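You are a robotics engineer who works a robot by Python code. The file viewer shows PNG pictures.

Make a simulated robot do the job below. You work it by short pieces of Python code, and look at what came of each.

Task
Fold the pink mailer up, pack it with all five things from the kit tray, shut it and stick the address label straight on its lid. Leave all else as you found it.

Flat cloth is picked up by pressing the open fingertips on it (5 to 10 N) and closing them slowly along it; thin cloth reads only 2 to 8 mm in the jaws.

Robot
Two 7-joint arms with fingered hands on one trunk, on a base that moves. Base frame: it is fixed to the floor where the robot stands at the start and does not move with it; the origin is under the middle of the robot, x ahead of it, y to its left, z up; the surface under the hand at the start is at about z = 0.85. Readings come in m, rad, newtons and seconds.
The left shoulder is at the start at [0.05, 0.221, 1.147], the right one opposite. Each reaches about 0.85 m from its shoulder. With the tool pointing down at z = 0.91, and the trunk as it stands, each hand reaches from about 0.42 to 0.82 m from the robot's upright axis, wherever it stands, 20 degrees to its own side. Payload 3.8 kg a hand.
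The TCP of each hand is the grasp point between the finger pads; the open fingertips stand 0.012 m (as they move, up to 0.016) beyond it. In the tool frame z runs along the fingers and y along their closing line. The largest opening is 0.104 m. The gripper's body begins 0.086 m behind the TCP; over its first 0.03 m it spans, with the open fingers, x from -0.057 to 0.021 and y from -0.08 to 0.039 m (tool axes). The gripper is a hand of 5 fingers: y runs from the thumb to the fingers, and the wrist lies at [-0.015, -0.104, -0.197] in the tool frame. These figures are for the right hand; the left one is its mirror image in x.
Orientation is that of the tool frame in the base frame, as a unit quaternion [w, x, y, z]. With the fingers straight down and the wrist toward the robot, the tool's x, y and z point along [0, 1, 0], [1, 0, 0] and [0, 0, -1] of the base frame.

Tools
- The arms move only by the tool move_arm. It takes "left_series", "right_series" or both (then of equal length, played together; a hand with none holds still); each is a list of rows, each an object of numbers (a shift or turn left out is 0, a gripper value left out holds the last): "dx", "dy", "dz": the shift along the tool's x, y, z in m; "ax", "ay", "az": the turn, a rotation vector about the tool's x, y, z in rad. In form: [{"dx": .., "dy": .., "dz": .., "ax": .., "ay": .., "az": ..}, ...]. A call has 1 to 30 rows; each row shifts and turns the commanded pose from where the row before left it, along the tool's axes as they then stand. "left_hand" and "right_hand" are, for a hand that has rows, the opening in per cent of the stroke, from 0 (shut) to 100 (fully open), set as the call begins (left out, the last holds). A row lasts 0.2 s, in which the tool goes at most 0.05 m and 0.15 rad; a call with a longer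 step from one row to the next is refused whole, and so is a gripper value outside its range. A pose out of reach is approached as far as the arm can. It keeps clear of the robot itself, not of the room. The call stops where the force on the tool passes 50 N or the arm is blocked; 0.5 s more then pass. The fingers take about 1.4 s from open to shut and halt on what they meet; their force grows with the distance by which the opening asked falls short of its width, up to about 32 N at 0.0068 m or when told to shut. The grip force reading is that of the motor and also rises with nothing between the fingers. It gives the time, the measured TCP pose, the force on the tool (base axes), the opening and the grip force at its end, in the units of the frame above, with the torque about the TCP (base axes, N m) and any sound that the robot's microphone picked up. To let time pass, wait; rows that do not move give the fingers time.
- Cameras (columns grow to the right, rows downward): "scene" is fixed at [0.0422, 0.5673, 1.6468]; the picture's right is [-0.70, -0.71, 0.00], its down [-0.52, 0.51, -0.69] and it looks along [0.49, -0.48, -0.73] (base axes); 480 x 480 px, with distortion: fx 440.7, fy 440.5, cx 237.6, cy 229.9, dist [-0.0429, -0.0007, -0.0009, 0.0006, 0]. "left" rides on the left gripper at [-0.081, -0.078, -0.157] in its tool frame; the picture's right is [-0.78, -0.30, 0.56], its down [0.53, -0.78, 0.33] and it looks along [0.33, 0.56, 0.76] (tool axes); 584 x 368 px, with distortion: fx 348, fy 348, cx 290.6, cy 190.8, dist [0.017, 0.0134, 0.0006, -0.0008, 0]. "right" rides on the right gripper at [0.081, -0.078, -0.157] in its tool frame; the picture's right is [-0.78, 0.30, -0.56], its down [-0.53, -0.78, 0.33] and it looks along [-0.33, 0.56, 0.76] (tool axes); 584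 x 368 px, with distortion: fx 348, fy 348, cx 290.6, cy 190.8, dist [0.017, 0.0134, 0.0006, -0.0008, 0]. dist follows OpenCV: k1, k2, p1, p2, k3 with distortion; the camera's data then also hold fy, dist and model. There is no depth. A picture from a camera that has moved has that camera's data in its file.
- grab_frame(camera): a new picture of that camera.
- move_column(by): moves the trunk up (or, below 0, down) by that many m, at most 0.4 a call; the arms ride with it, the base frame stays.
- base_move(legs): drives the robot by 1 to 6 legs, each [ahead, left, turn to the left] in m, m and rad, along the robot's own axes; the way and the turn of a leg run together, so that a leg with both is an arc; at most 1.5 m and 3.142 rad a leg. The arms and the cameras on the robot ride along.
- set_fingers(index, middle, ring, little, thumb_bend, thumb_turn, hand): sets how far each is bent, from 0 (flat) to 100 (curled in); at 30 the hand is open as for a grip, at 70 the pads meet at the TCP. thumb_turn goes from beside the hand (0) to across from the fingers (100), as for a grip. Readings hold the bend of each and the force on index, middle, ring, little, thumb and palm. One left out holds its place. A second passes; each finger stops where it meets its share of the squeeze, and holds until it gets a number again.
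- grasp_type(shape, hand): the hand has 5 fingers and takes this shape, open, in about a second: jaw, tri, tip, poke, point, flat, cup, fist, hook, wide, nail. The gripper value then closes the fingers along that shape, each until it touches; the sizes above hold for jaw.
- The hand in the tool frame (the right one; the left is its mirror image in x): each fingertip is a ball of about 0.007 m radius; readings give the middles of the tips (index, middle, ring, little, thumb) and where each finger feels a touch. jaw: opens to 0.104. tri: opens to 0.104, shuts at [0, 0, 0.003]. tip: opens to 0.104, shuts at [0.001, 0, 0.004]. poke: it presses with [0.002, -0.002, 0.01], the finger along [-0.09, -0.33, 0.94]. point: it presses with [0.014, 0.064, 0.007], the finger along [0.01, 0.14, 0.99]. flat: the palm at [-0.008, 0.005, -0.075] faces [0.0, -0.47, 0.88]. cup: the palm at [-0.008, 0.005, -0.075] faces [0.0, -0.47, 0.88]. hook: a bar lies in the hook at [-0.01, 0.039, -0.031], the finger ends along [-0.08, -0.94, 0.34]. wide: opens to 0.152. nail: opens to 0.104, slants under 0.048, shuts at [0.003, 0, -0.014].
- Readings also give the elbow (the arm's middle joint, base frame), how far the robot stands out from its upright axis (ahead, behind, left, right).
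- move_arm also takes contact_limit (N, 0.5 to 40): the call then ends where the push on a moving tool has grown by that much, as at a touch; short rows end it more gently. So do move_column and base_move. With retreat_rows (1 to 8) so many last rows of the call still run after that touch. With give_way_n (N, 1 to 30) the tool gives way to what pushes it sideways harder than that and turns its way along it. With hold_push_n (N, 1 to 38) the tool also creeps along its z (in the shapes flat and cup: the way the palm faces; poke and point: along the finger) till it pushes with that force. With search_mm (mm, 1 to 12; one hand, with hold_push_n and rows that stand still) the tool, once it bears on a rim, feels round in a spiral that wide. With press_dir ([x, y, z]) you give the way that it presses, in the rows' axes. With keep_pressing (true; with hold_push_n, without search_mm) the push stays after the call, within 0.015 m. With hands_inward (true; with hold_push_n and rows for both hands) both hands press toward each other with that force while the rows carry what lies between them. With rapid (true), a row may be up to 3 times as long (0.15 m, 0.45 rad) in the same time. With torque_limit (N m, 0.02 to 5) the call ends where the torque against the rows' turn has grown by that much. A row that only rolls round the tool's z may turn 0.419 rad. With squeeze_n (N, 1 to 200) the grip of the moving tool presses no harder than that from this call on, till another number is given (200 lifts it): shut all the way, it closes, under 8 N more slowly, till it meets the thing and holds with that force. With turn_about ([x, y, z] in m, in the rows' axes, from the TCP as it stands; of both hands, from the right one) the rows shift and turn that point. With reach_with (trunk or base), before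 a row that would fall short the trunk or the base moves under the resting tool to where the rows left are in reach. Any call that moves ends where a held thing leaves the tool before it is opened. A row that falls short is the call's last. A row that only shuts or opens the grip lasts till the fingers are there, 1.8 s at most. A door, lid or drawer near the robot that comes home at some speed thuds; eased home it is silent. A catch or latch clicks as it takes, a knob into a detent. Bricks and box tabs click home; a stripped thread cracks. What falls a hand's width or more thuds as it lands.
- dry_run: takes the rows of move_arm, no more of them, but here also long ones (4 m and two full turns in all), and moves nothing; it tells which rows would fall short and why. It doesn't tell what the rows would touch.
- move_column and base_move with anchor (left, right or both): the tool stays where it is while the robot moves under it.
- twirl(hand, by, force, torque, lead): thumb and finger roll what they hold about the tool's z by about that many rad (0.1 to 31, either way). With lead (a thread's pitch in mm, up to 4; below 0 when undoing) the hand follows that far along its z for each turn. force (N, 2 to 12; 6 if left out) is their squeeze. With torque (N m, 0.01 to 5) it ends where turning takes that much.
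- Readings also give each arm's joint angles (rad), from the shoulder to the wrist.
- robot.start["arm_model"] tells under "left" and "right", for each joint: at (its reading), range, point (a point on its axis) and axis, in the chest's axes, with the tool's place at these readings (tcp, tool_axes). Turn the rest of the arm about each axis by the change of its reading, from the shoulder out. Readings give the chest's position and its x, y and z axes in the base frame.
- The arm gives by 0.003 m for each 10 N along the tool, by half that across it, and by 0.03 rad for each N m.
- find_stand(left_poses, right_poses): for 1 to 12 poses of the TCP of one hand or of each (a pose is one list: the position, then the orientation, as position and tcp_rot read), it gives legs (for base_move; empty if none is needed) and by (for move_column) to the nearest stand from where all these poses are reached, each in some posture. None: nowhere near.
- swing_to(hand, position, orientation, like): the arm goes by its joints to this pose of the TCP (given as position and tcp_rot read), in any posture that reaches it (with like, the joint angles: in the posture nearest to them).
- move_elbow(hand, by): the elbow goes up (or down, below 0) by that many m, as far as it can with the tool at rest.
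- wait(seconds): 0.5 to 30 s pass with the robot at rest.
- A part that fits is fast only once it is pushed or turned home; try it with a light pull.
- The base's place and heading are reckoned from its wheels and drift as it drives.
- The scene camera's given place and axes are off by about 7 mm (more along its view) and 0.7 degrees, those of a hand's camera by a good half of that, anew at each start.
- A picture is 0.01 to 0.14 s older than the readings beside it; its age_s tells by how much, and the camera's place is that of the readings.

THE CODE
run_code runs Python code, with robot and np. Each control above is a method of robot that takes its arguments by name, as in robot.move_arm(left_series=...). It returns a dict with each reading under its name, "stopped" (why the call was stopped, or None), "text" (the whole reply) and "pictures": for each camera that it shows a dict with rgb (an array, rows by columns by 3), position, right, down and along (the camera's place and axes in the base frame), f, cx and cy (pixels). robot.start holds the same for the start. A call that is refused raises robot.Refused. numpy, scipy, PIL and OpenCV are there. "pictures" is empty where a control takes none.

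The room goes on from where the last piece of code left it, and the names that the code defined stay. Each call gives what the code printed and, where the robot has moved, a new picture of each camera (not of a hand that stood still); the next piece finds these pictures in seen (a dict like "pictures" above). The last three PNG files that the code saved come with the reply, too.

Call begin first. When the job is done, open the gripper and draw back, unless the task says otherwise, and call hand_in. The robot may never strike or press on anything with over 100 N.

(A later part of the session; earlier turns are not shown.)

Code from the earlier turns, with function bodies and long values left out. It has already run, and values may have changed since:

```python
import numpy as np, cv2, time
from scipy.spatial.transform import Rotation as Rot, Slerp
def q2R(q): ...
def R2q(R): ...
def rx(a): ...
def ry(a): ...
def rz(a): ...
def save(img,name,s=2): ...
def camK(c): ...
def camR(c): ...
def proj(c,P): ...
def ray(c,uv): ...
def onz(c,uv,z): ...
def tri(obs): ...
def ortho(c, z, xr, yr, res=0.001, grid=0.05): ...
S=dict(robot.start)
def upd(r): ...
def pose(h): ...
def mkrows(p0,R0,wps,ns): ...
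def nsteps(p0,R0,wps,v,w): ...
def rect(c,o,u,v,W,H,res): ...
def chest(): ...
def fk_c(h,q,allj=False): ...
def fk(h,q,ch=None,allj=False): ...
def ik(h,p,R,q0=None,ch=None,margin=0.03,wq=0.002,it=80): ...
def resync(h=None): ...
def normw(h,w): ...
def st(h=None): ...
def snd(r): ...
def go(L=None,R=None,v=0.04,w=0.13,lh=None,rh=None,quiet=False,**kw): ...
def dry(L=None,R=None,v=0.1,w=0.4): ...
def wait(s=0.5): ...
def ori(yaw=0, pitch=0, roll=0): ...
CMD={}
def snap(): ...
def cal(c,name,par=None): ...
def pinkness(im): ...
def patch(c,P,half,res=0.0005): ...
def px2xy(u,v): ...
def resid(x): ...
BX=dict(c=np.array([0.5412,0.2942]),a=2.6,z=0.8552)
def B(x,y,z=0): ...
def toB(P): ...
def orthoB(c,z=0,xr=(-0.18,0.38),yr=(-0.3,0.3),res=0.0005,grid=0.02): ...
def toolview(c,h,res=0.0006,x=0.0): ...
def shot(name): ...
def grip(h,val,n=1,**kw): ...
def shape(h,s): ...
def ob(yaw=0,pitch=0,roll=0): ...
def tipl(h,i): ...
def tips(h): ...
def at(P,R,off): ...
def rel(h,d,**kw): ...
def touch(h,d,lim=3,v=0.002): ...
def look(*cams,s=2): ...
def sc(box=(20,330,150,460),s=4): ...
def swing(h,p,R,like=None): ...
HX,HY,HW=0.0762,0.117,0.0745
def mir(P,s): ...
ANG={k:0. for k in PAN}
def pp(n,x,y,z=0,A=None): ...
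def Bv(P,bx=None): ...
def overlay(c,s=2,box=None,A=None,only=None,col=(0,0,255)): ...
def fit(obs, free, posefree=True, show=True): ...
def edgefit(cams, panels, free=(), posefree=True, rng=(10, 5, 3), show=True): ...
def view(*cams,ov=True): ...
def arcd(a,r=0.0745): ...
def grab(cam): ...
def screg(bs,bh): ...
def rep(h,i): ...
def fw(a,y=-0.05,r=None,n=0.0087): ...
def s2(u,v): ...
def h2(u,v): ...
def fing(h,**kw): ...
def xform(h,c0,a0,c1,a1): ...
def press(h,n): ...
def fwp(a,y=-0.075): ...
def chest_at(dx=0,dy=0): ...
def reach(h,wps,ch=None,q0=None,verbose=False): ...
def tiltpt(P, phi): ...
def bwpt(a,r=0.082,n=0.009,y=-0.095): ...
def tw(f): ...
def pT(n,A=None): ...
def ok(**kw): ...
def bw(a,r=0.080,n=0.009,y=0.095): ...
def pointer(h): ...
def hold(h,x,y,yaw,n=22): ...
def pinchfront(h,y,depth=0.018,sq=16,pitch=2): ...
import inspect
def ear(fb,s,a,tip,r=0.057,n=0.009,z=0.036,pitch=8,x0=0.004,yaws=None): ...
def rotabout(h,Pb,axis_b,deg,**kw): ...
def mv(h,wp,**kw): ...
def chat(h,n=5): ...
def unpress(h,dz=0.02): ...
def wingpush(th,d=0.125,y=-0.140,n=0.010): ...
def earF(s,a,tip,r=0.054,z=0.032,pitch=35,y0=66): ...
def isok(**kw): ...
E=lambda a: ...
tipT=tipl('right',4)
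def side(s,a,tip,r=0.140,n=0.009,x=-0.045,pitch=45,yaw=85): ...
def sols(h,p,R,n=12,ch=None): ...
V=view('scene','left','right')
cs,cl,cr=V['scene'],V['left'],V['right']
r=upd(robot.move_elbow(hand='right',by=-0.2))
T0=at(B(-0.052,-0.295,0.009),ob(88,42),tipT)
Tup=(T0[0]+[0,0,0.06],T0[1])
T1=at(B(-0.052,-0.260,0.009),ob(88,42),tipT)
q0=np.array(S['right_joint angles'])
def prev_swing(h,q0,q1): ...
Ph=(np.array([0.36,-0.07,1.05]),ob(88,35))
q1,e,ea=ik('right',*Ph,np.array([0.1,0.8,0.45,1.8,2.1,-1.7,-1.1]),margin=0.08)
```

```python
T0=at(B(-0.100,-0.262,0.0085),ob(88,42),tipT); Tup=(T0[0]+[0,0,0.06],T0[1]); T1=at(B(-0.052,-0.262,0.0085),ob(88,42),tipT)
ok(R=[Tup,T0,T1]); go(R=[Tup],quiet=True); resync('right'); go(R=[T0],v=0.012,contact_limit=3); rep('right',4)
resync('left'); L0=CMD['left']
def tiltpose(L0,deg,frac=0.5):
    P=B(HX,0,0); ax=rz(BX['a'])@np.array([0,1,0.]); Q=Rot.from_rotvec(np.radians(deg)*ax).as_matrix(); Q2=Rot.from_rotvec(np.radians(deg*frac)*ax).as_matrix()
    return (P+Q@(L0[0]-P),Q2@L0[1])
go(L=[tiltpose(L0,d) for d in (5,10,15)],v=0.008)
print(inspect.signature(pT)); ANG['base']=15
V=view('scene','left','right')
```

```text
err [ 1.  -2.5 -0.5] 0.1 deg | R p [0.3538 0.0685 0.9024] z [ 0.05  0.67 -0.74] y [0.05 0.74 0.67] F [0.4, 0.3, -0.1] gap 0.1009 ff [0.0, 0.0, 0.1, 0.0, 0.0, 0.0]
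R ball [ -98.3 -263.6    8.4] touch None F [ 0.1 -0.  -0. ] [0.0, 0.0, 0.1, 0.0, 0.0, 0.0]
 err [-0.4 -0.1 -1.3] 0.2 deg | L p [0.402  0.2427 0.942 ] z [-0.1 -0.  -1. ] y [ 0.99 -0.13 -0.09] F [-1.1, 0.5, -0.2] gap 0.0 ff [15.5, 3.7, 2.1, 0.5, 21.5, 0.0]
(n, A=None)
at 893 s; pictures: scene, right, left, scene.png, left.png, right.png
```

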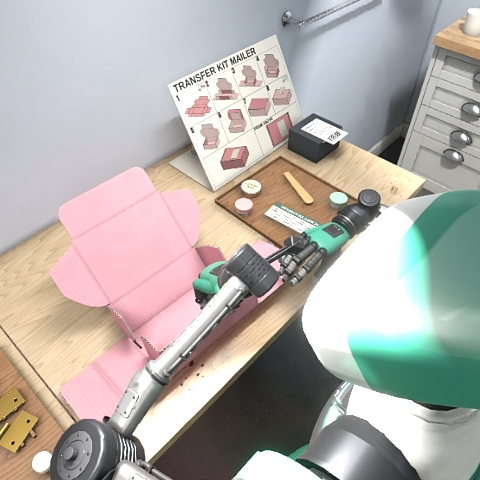

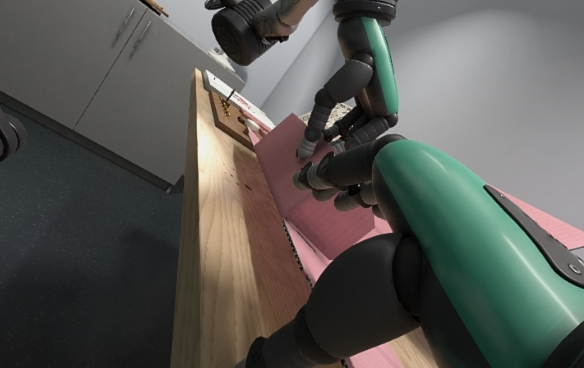

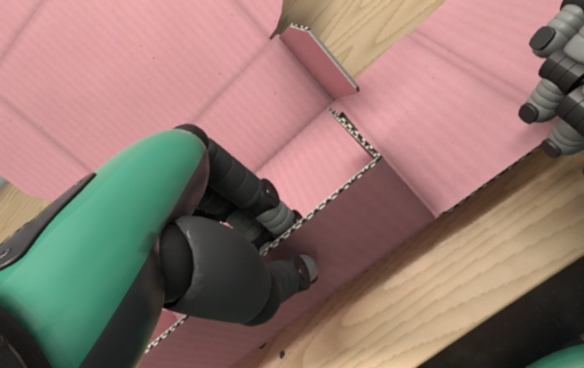

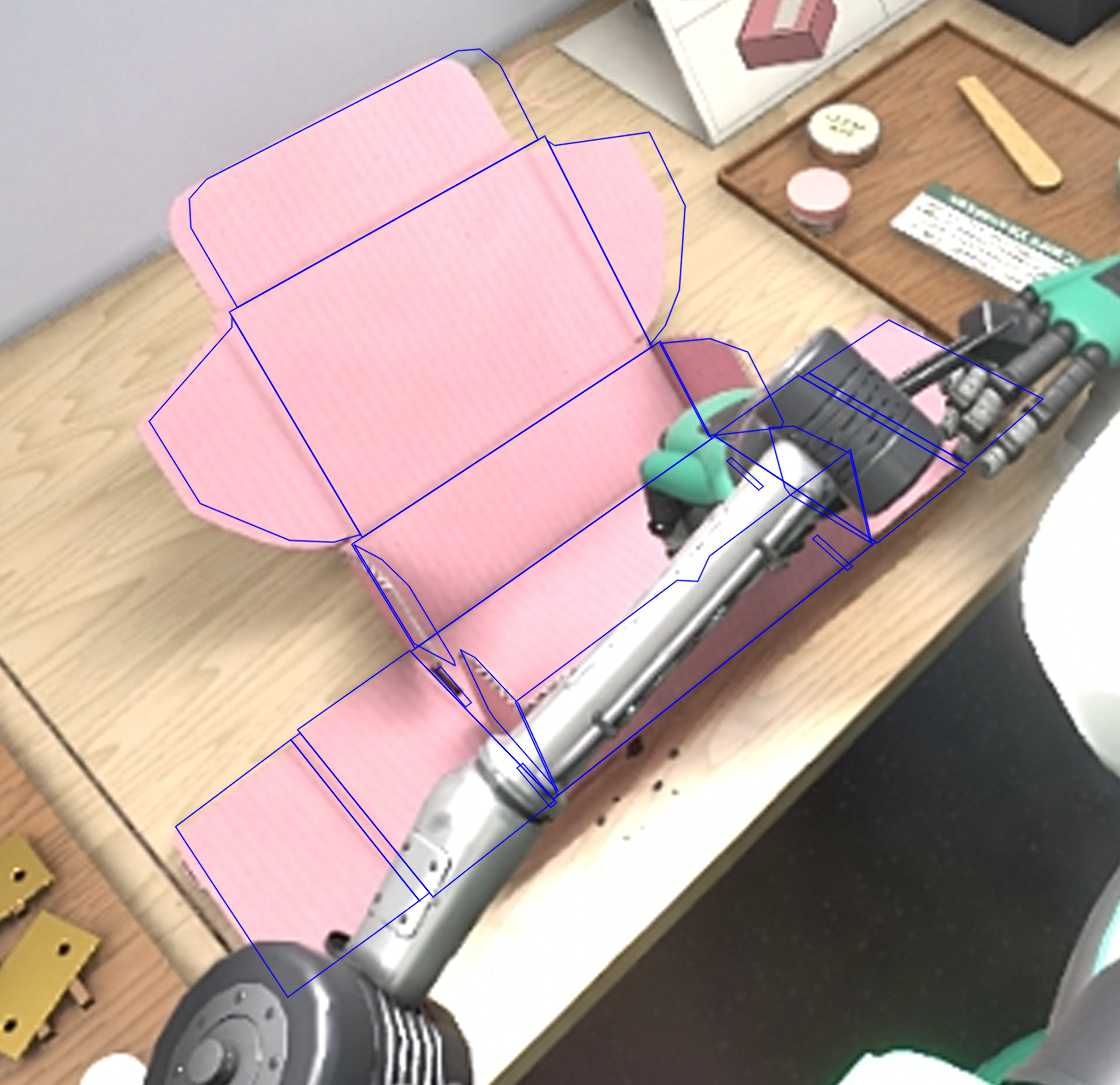

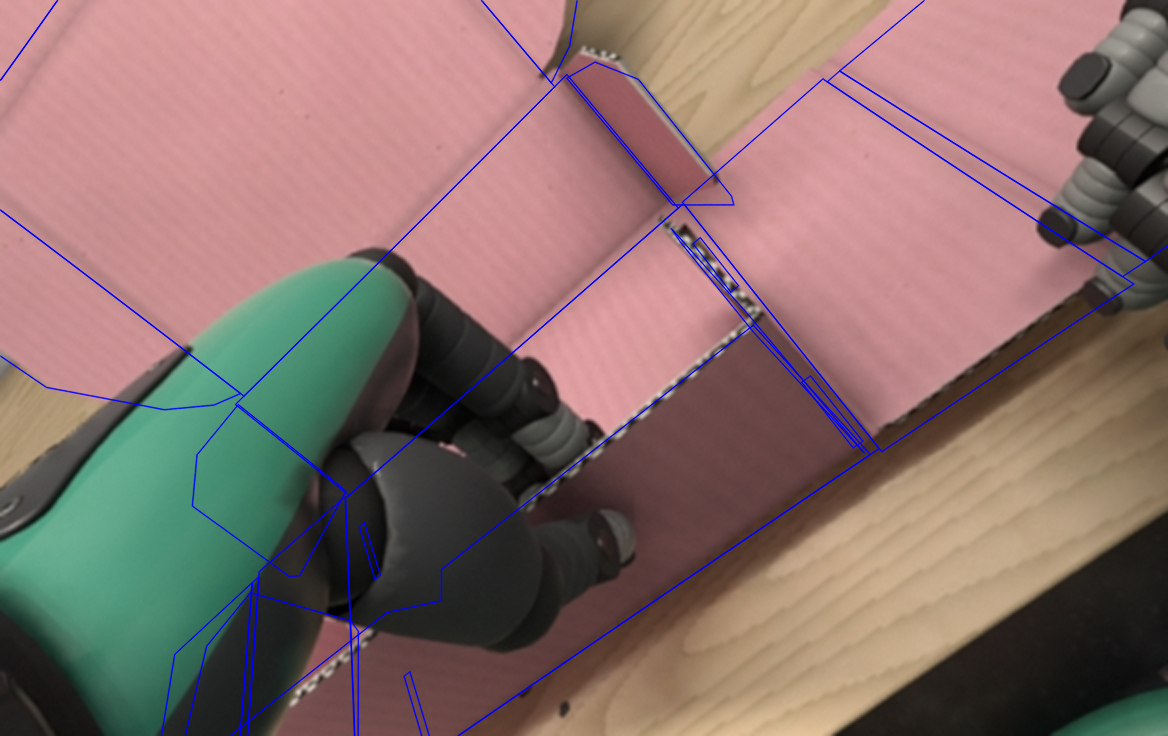

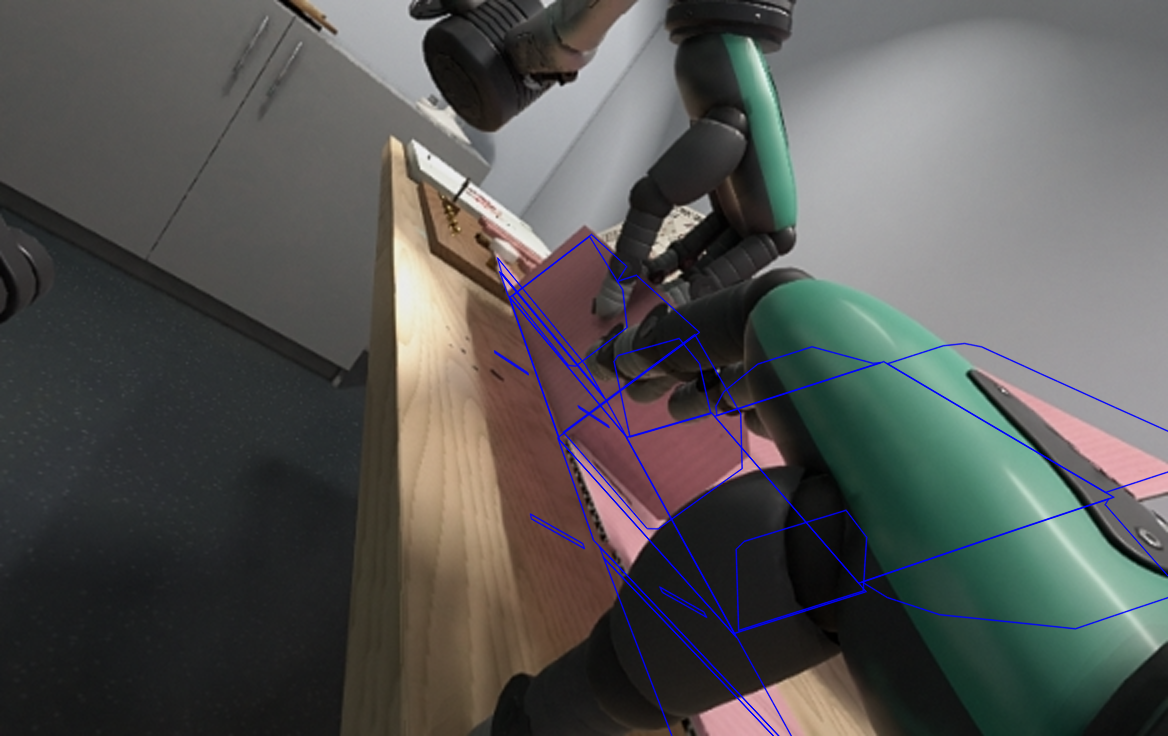

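```python
T1=at(B(-0.044,-0.259,0.009),ob(88,42),tipT)
r=go(R=[T1],v=0.006,contact_limit=2); rep('right',4)
T2=side(-1,15,tipT,x=-0.044,yaw=88,pitch=42)
go(L=[tiltpose(L0,d) for d in (10,5,0)],R=[(T1[0]+(T2[0]-T1[0])*k/3,T1[1]) for k in (1,2,3)],v=0.006,contact_limit=5)
ANG['base']=0; ANG['sR']=15
rep('right',4); st('left')
V=view('scene','left')
```

```text
err [ 0.8 -3.   0.3] 0.2 deg | R p [0.4096 0.0692 0.9037] z [ 0.05  0.67 -0.74] y [0.05 0.74 0.67] F [-1.2, 0.3, 0.3] gap 0.1009 ff [0.0, 0.0, 0.1, 0.0, 0.4, 0.1]
R ball [ -42.7 -261.1    9.7] touch [ -37.5 -270.2   35.9] F [ 0.1 -0.  -0. ] [0.0, 0.0, 0.1, 0.0, 0.4, 0.1]
 err [-0.4  2.1  0.9] 0.3 deg | L p [0.383  0.2455 0.9073] z [ 0.04 -0.   -1.  ] y [ 0.99 -0.13  0.04] F [1.6, 0.4, -0.2] gap 0.0 ff [18.1, 2.5, 0.9, 0.2, 20.4, 0.1]
 err [ 0.8 -2.8  1.1] 0.2 deg | R p [0.4098 0.0738 0.923 ] z [ 0.05  0.67 -0.74] y [0.05 0.74 0.67] F [-0.4, 0.4, -0.8] gap 0.0964 ff [0.0, 0.0, 0.0, 0.0, 0.7, 0.0]
R ball [ -43.  -258.5   29.9] touch [ -37.8 -261.6   40.7] F [ 0.1 -0.  -0. ] [0.0, 0.0, 0.0, 0.0, 0.7, 0.0]
L p [0.383  0.2455 0.9073] z [ 0.04 -0.   -1.  ] y [ 0.99 -0.13  0.04] F [1.6, 0.4, -0.2] gap 0.0 ff [18.1, 2.5, 0.9, 0.2, 20.4, 0.1]
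at 898 s; pictures: scene, right, left, scene.png, left.png
```

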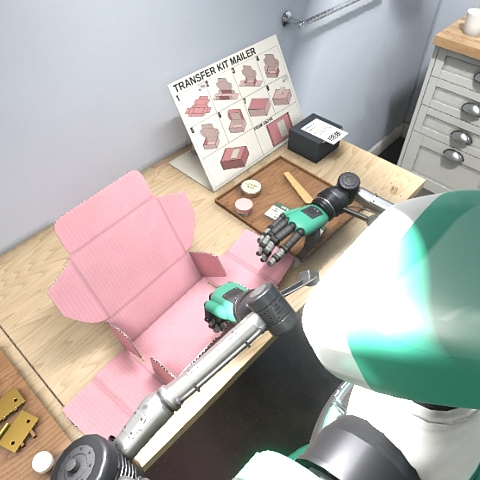

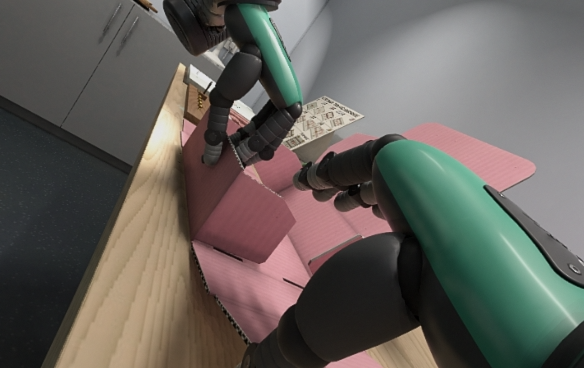

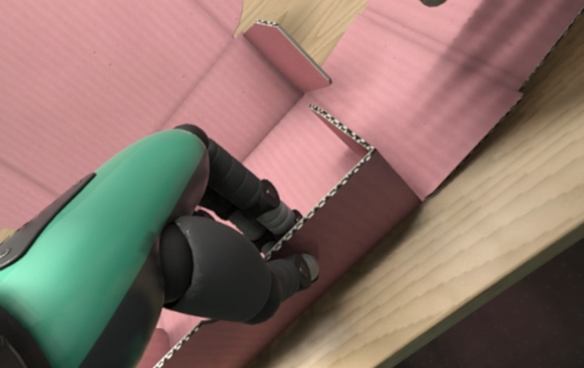

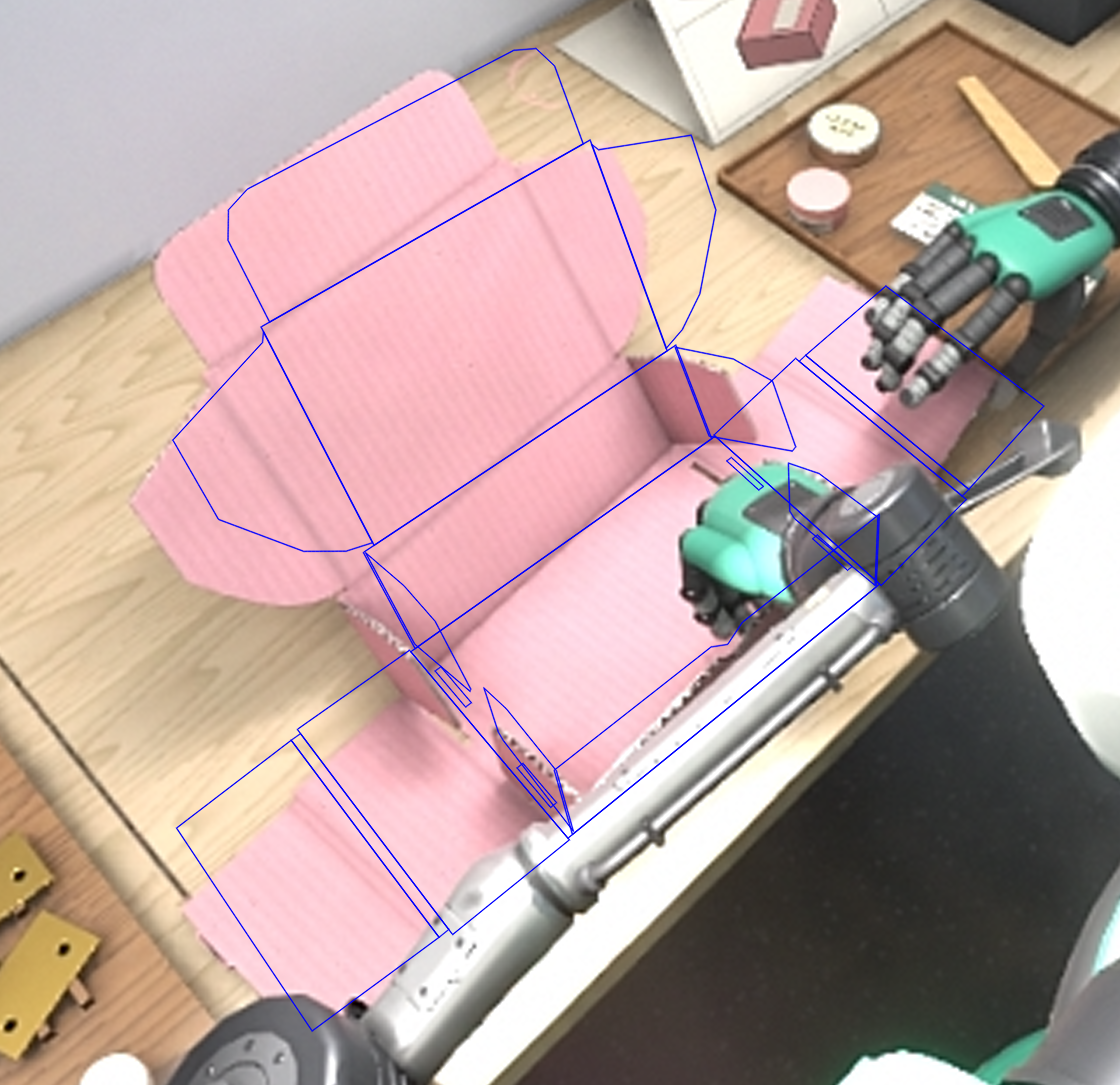

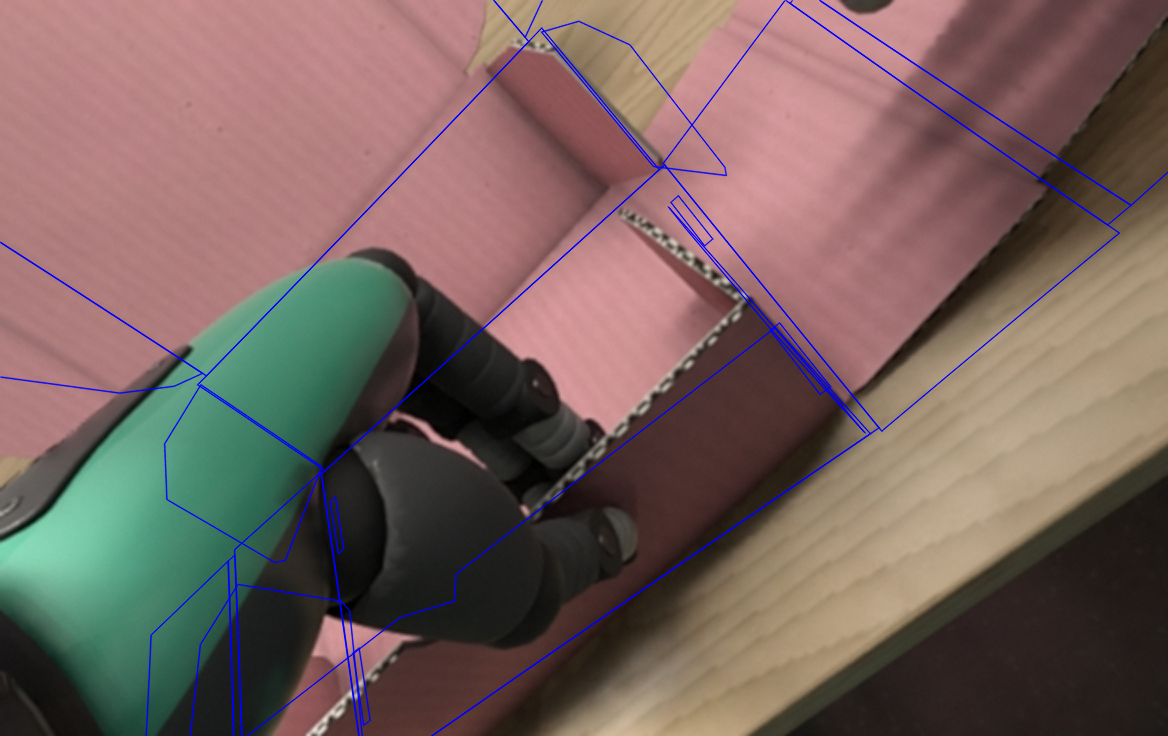

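```python
press('left',10)
V=view('scene','left',ov=False)
```

```text
L p [0.3839 0.2443 0.9052] z [ 0.04 -0.01 -1.  ] y [ 0.99 -0.13  0.05] F [-0.9, 2.0, 10.5] gap 0.0 ff [19.1, 2.0, 1.1, 0.0, 21.7, 0.0]
at 901 s; pictures: scene, right, scene.png, left.png
```

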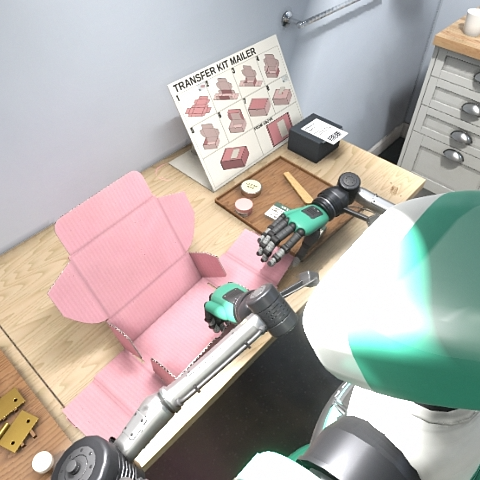

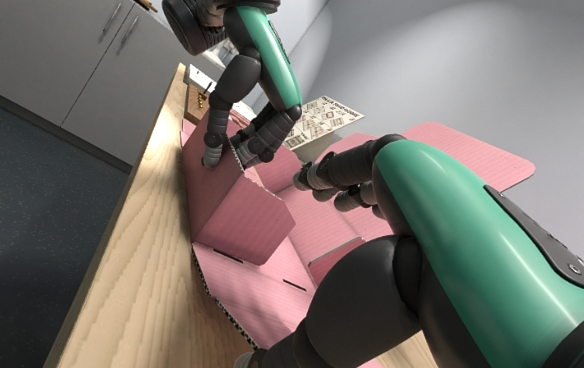

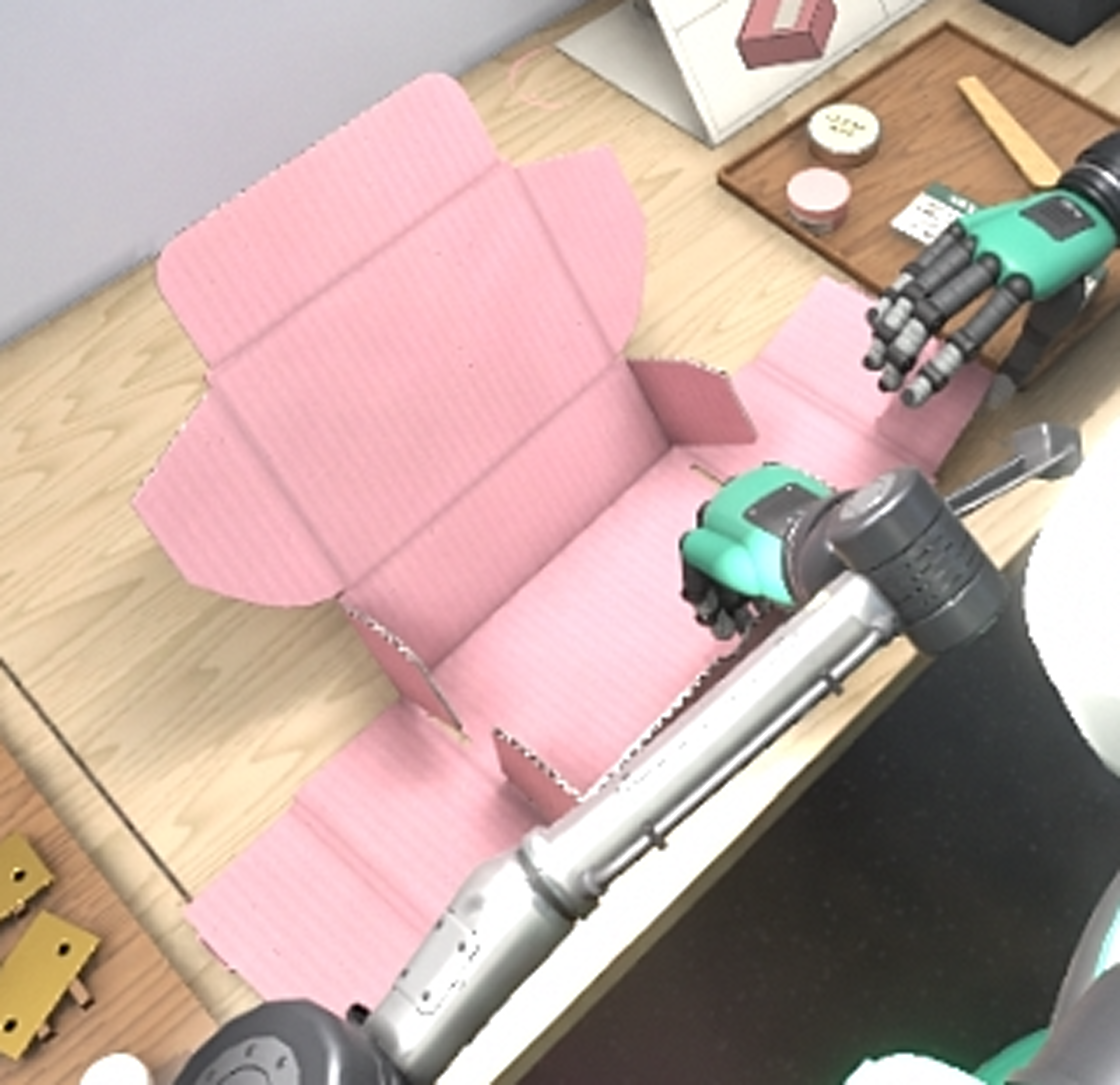

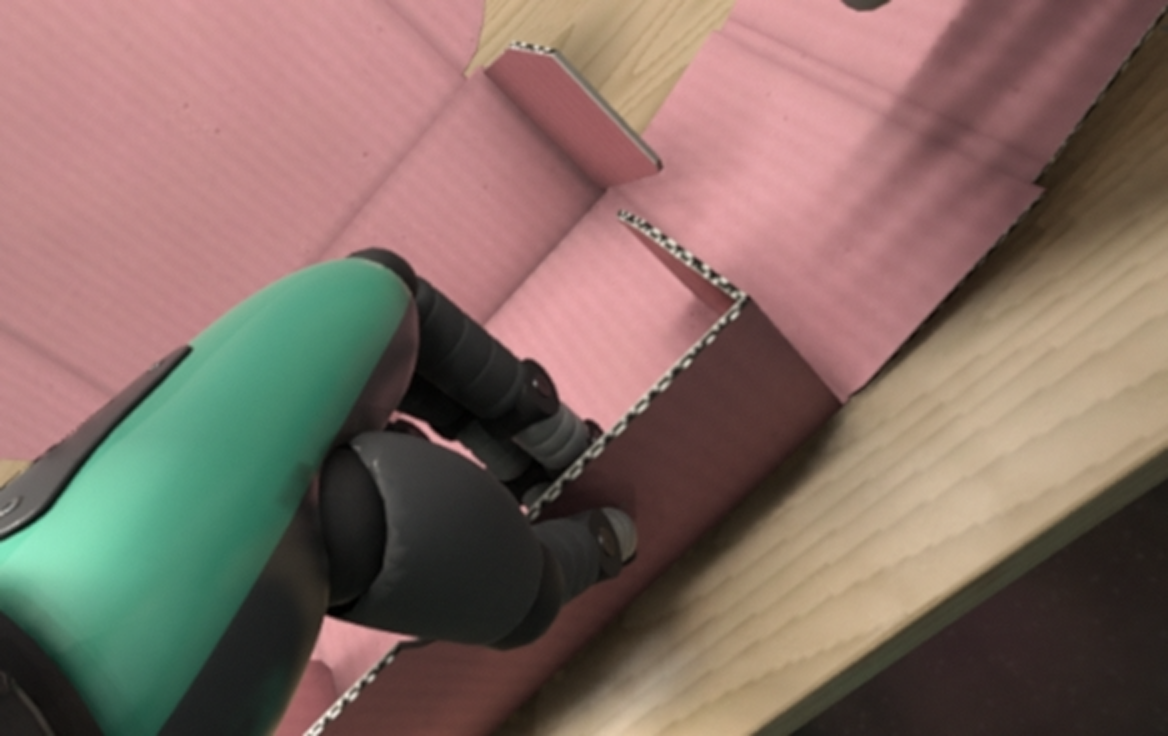

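```python
cs,cl=V['scene'],V['left']
fit([(cs,'iL',.0705,.271,*s2(184,908)),(cs,'iR',.0705,-.271,*s2(825,277)),(cl,'sR',-.0775,-.192,*h2(1044,186)),(cl,'base',-.0762,-.116,*h2(843,402)),(cl,'base',.0762,-.114,*h2(608,186)),(cs,'wL',.270,.172,*s2(133,505)),(cs,'front',-.151,.114,*s2(585,803)),(cl,'front',-.151,-.114,*h2(745,298)),(cl,'sR',.0775,-.192,*h2(716,29)),(cl,'ebR',.081,-.185,*h2(660,167))],['back','front','sR','iR','ebR'])
wait(0.5); rep('right',4)
V=view('scene','left')
```

```text
BX {'c': array([0.4558, 0.2966]), 'a': np.float64(6.407748148463535), 'z': 0.8525} {'back': np.float64(60.5), 'front': np.float64(89.3), 'sR': np.float64(12.7), 'iR': np.float64(3.0), 'ebR': np.float64(76.1)} res [0.6 0.3 2.7 2.4 3.2 1.9 2.4 1.6 1.3 0.6]
R ball [ -78.1 -255.6   32.7] touch [ -73.2 -259.4   40.5] F [-0.9 -0.4 -0.3] [0.0, 0.0, 0.0, 0.0, 1.3, 0.0]
at 905 s; pictures: scene, scene.png, left.png
```

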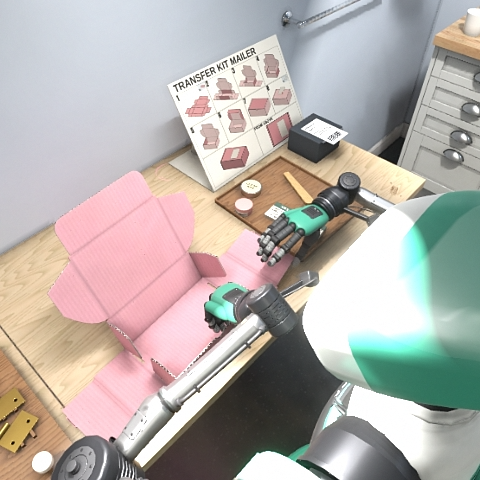

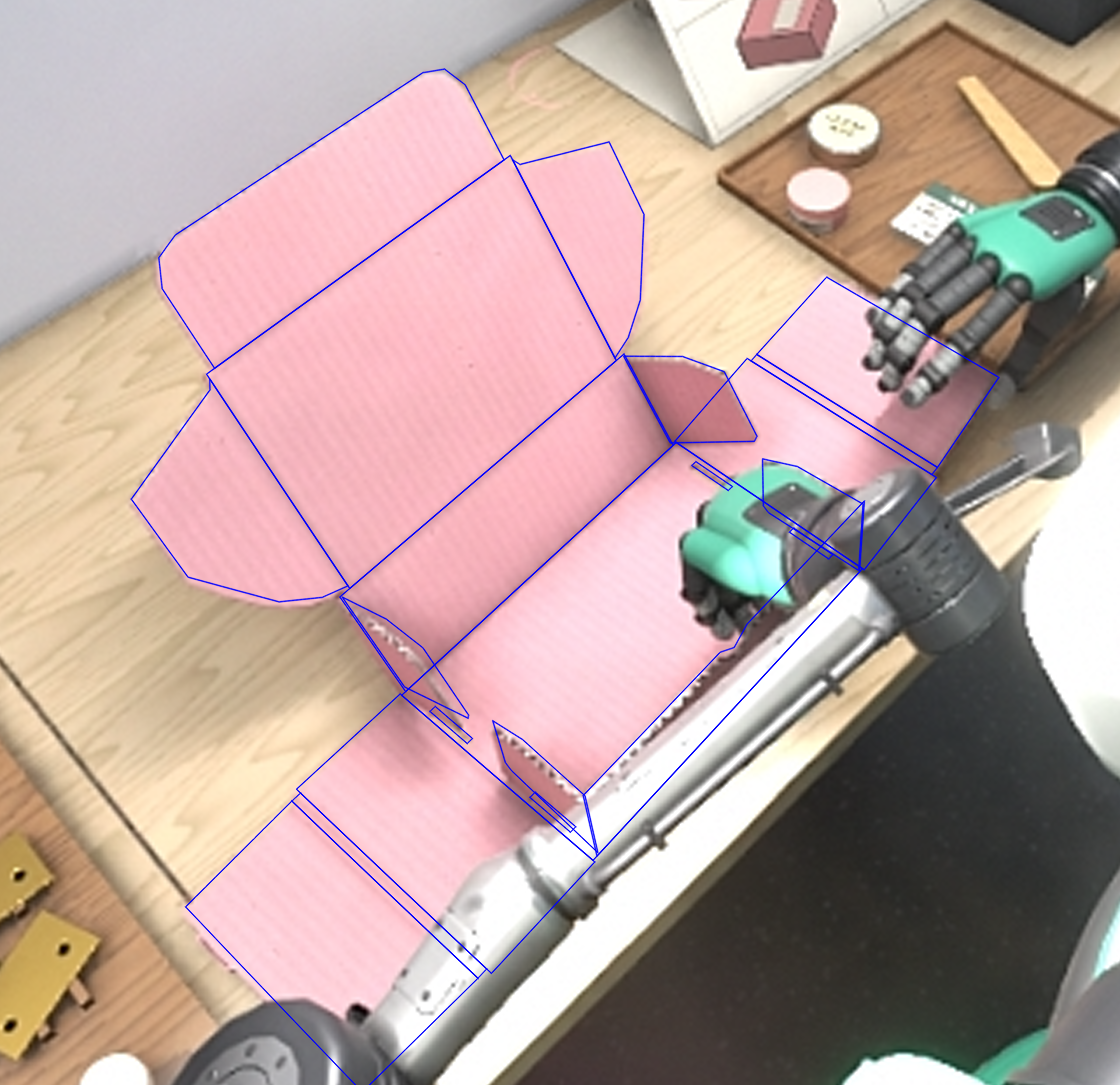

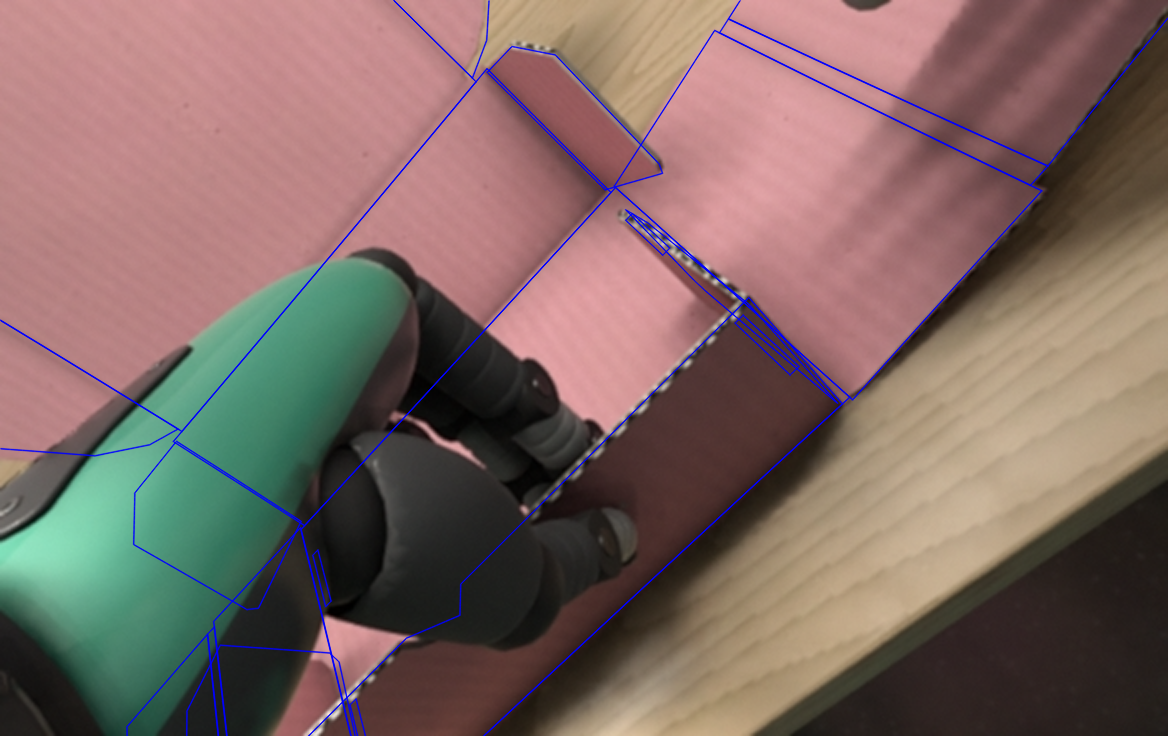

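```python
resync('right')
E=lambda a: side(-1,a,tipT,x=np.interp(a,[15,22,50],[-0.045,-0.02,0.0]),yaw=np.interp(a,[15,40],[80,85]),pitch=np.interp(a,[15,70],[42,42]),r=0.138)
ok(R=[E(a) for a in (15,22,35,50,65,75)])
r=go(R=[E(15)],v=0.005,contact_limit=3); wait(0.5); rep('right',4)
prev=15
for a in (25,45,62):
    r=go(R=[E(b) for b in np.linspace(prev,a,4)[1:]],v=0.008,quiet=True,contact_limit=4); prev=a
    wait(0.5); print(a,end=' '); rep('right',4)
    if r['stopped']: break
ANG['sR']=prev-5; ANG['iR']=10
V=view('scene','left','right')
```

```text
err [-1.1 -0.8 -1.6] 0.3 deg | R p [0.4409 0.0826 0.9198] z [ 0.04  0.67 -0.74] y [0.05 0.74 0.67] F [-1.7, -1.7, -0.4] gap 0.0928 ff [0.1, 0.0, 0.0, 0.1, 2.4, 0.0]
R ball [ -45.7 -251.4   29.5] touch [ -41.8 -255.    38.2] F [-2.3 -0.7 -0.3] [0.0, 0.0, 0.0, 0.1, 1.9, 0.0]
25 R ball [ -16.9 -243.4   53.3] touch [ -19.4 -248.    67.8] F [ 0.3  0.3 -1. ] [0.0, 0.1, 0.0, 0.1, 0.7, 0.1]
45 R ball [  -3.7 -218.4   94. ] touch [  -4.1 -213.2   98.2] F [-0.2 -0.7 -0.5] [0.0, 0.1, 0.0, 0.0, 0.8, 0.0]
62 R ball [   1.1 -189.3  120.3] touch [  -1.2 -183.6  123.9] F [-0.4 -0.7 -0.4] [0.0, 0.0, 0.0, 0.1, 0.7, 0.0]
at 921 s; pictures: scene, right, scene.png, left.png, right.png
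```

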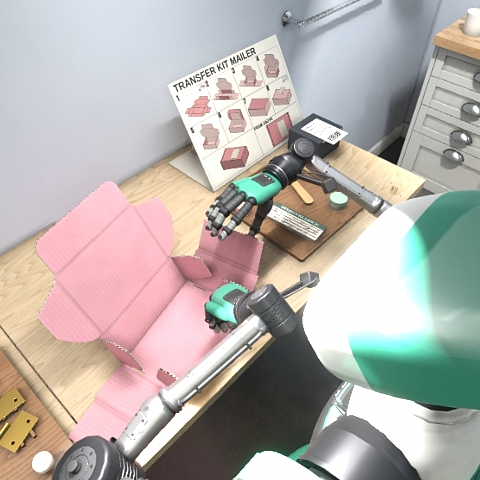

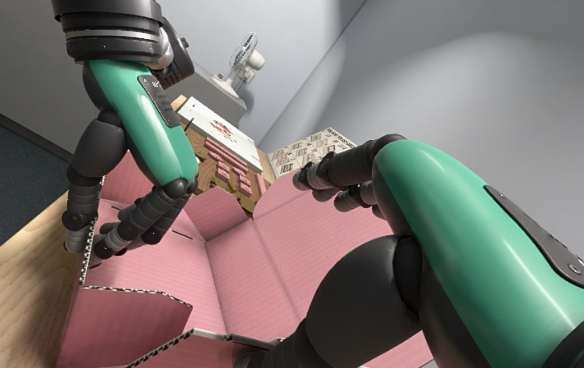

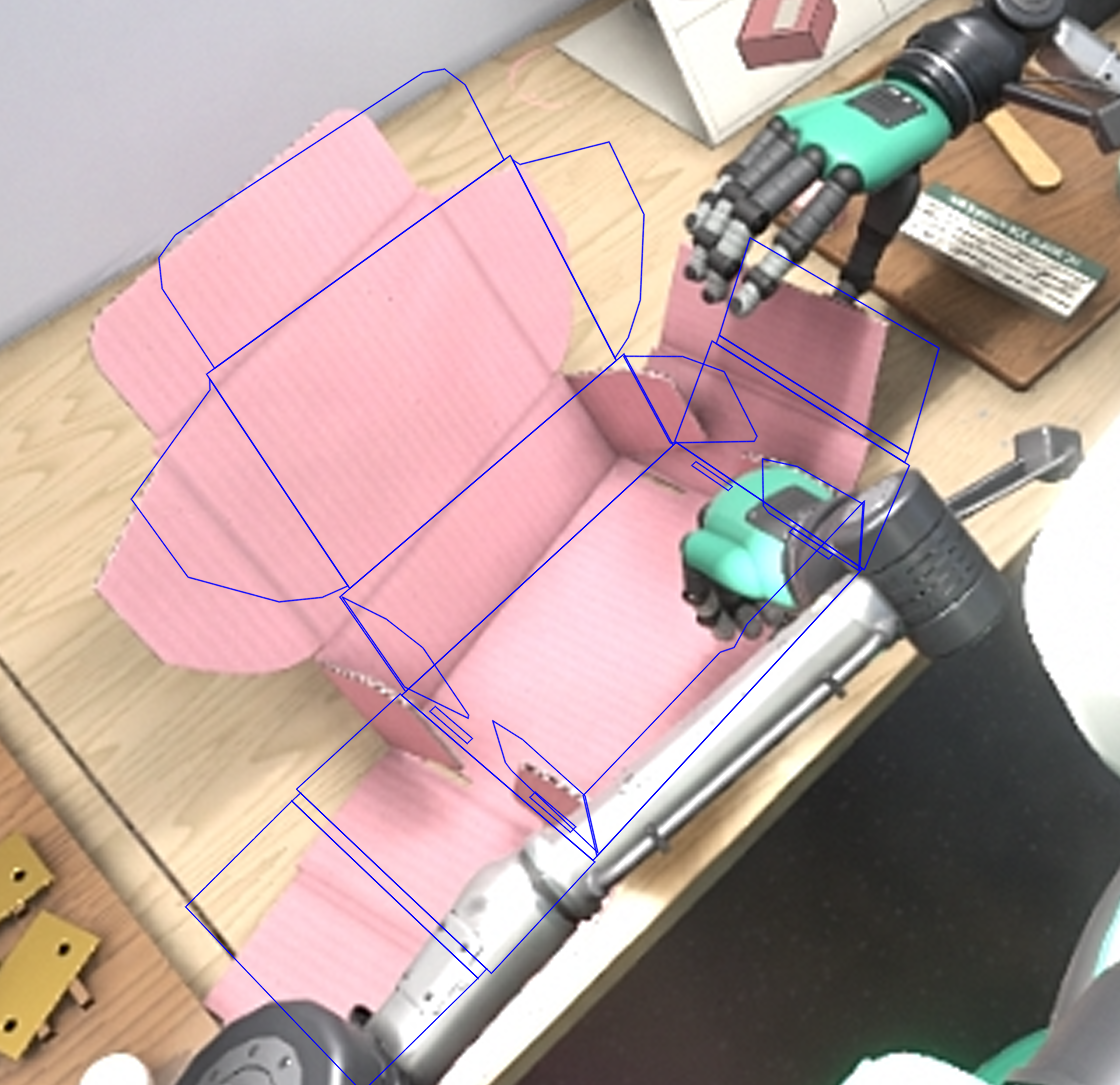

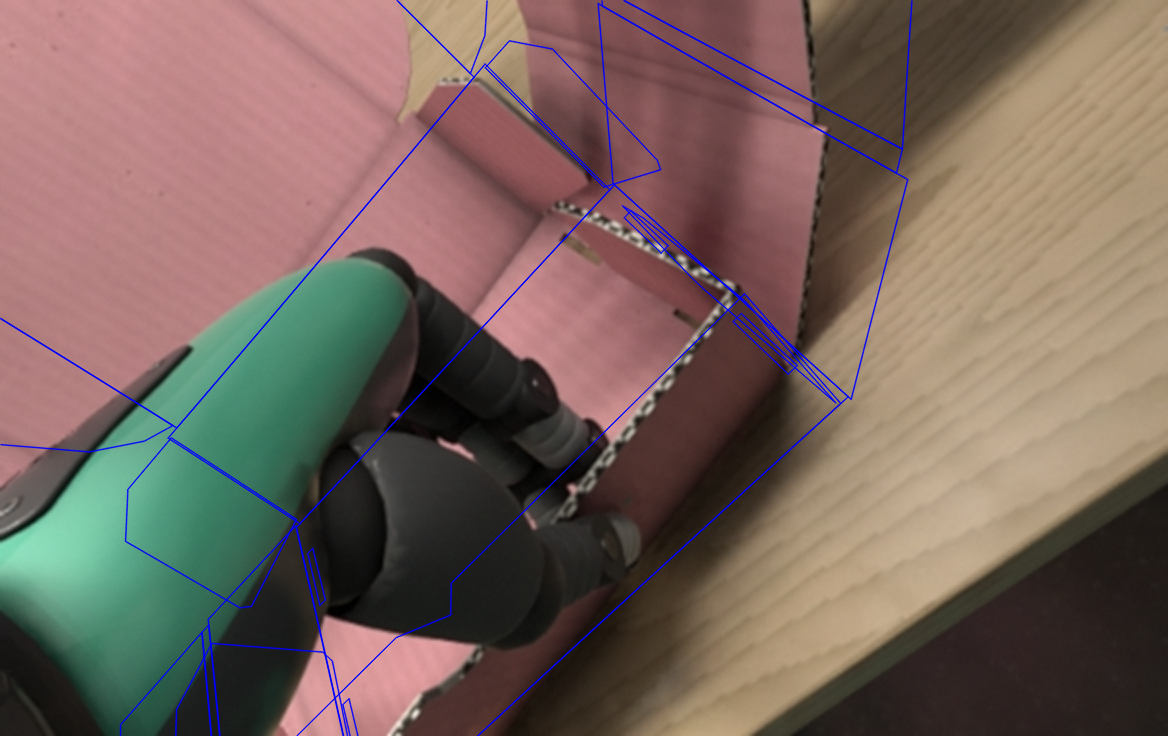

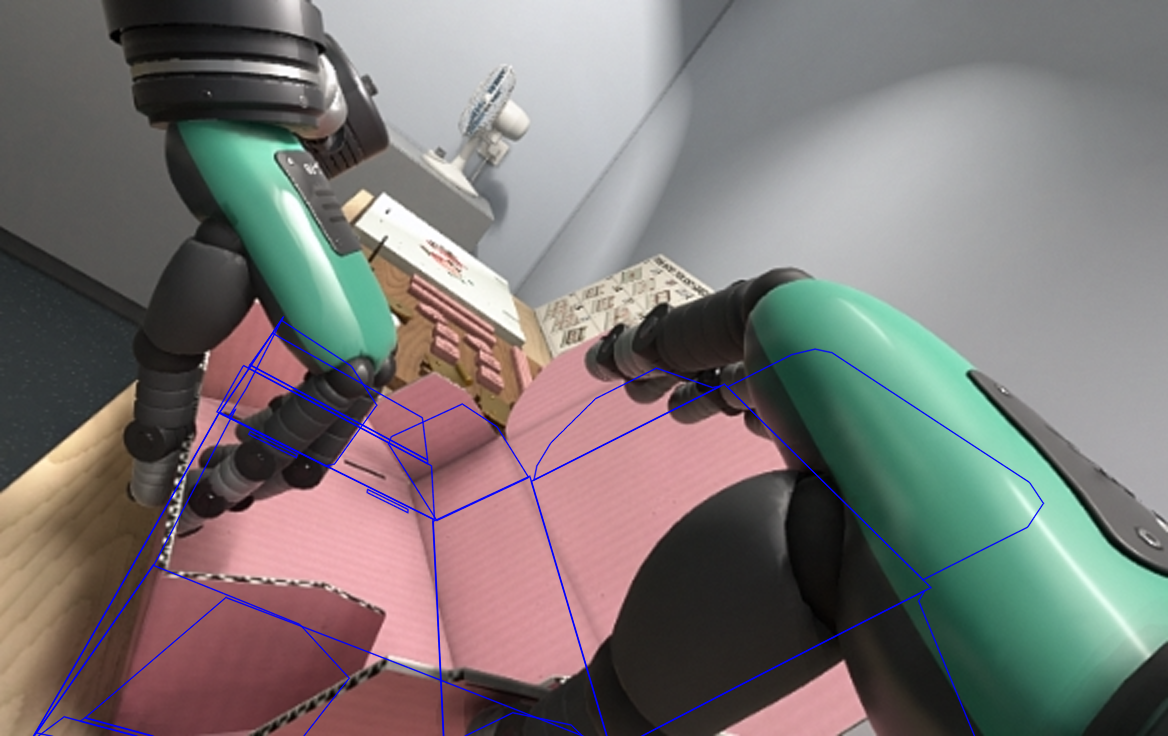

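```python
cs,cl,cr=V['scene'],V['left'],V['right']
ANG['iR']=4;ANG['tR']=4
fit([(cs,'iL',.0705,.271,*s2(205,1000)),(cs,'wL',.270,.172,*s2(96,590)),(cs,'base',.0762,-.114,*s2(617,456)),(cl,'base',.0762,-.114,*h2(545,207)),(cl,'sR',-.0775,-.192,*h2(828,128)),(cl,'front',-.151,-.114,*h2(738,288)),(cs,'iR',-.0705,-.271,*s2(886,322)),(cs,'iR',.0705,-.271,*s2(682,243)),(cl,'base',.0405,-.1115,*h2(582,248)),(cr,'base',.0405,.1115,*h2(365,470))],['back','front','sR','iR'])
rep('right',4); print(tips('left')*1000)
p,R=CMD['right']
go(R=[(p+rz(BX['a'])@[0,-0.03,-0.018],R),(p+rz(BX['a'])@[0,-0.07,-0.03],R),(p+rz(BX['a'])@[0,-0.11,-0.02],R)],v=0.012,quiet=True)
V=view('scene','left')
```

```text
BX {'c': array([0.457 , 0.3115]), 'a': np.float64(16.511058254818774), 'z': 0.8525} {'back': np.float64(61.4), 'front': np.float64(74.0), 'sR': np.float64(50.3), 'iR': np.float64(13.8)} res [0.7 0.8 0.2 4.8 0.1 0.7 0.4 1.5 0.9 1.9]
R ball [ -37.6 -200.6  120.3] touch [ -38.8 -194.5  123.9] F [-0.5 -0.6 -0.4] [0.0, 0.0, 0.0, 0.1, 0.7, 0.0]
[[-85.7849 -51.6452  45.5929]
 [-85.4084 -34.3381  48.9052]
 [-78.7259 -18.9117  51.7392]
 [-72.1375  -6.2383  64.3462]
 [-97.8981 -40.8975  47.2075]]
at 925 s; pictures: scene, right, scene.png, left.png
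```

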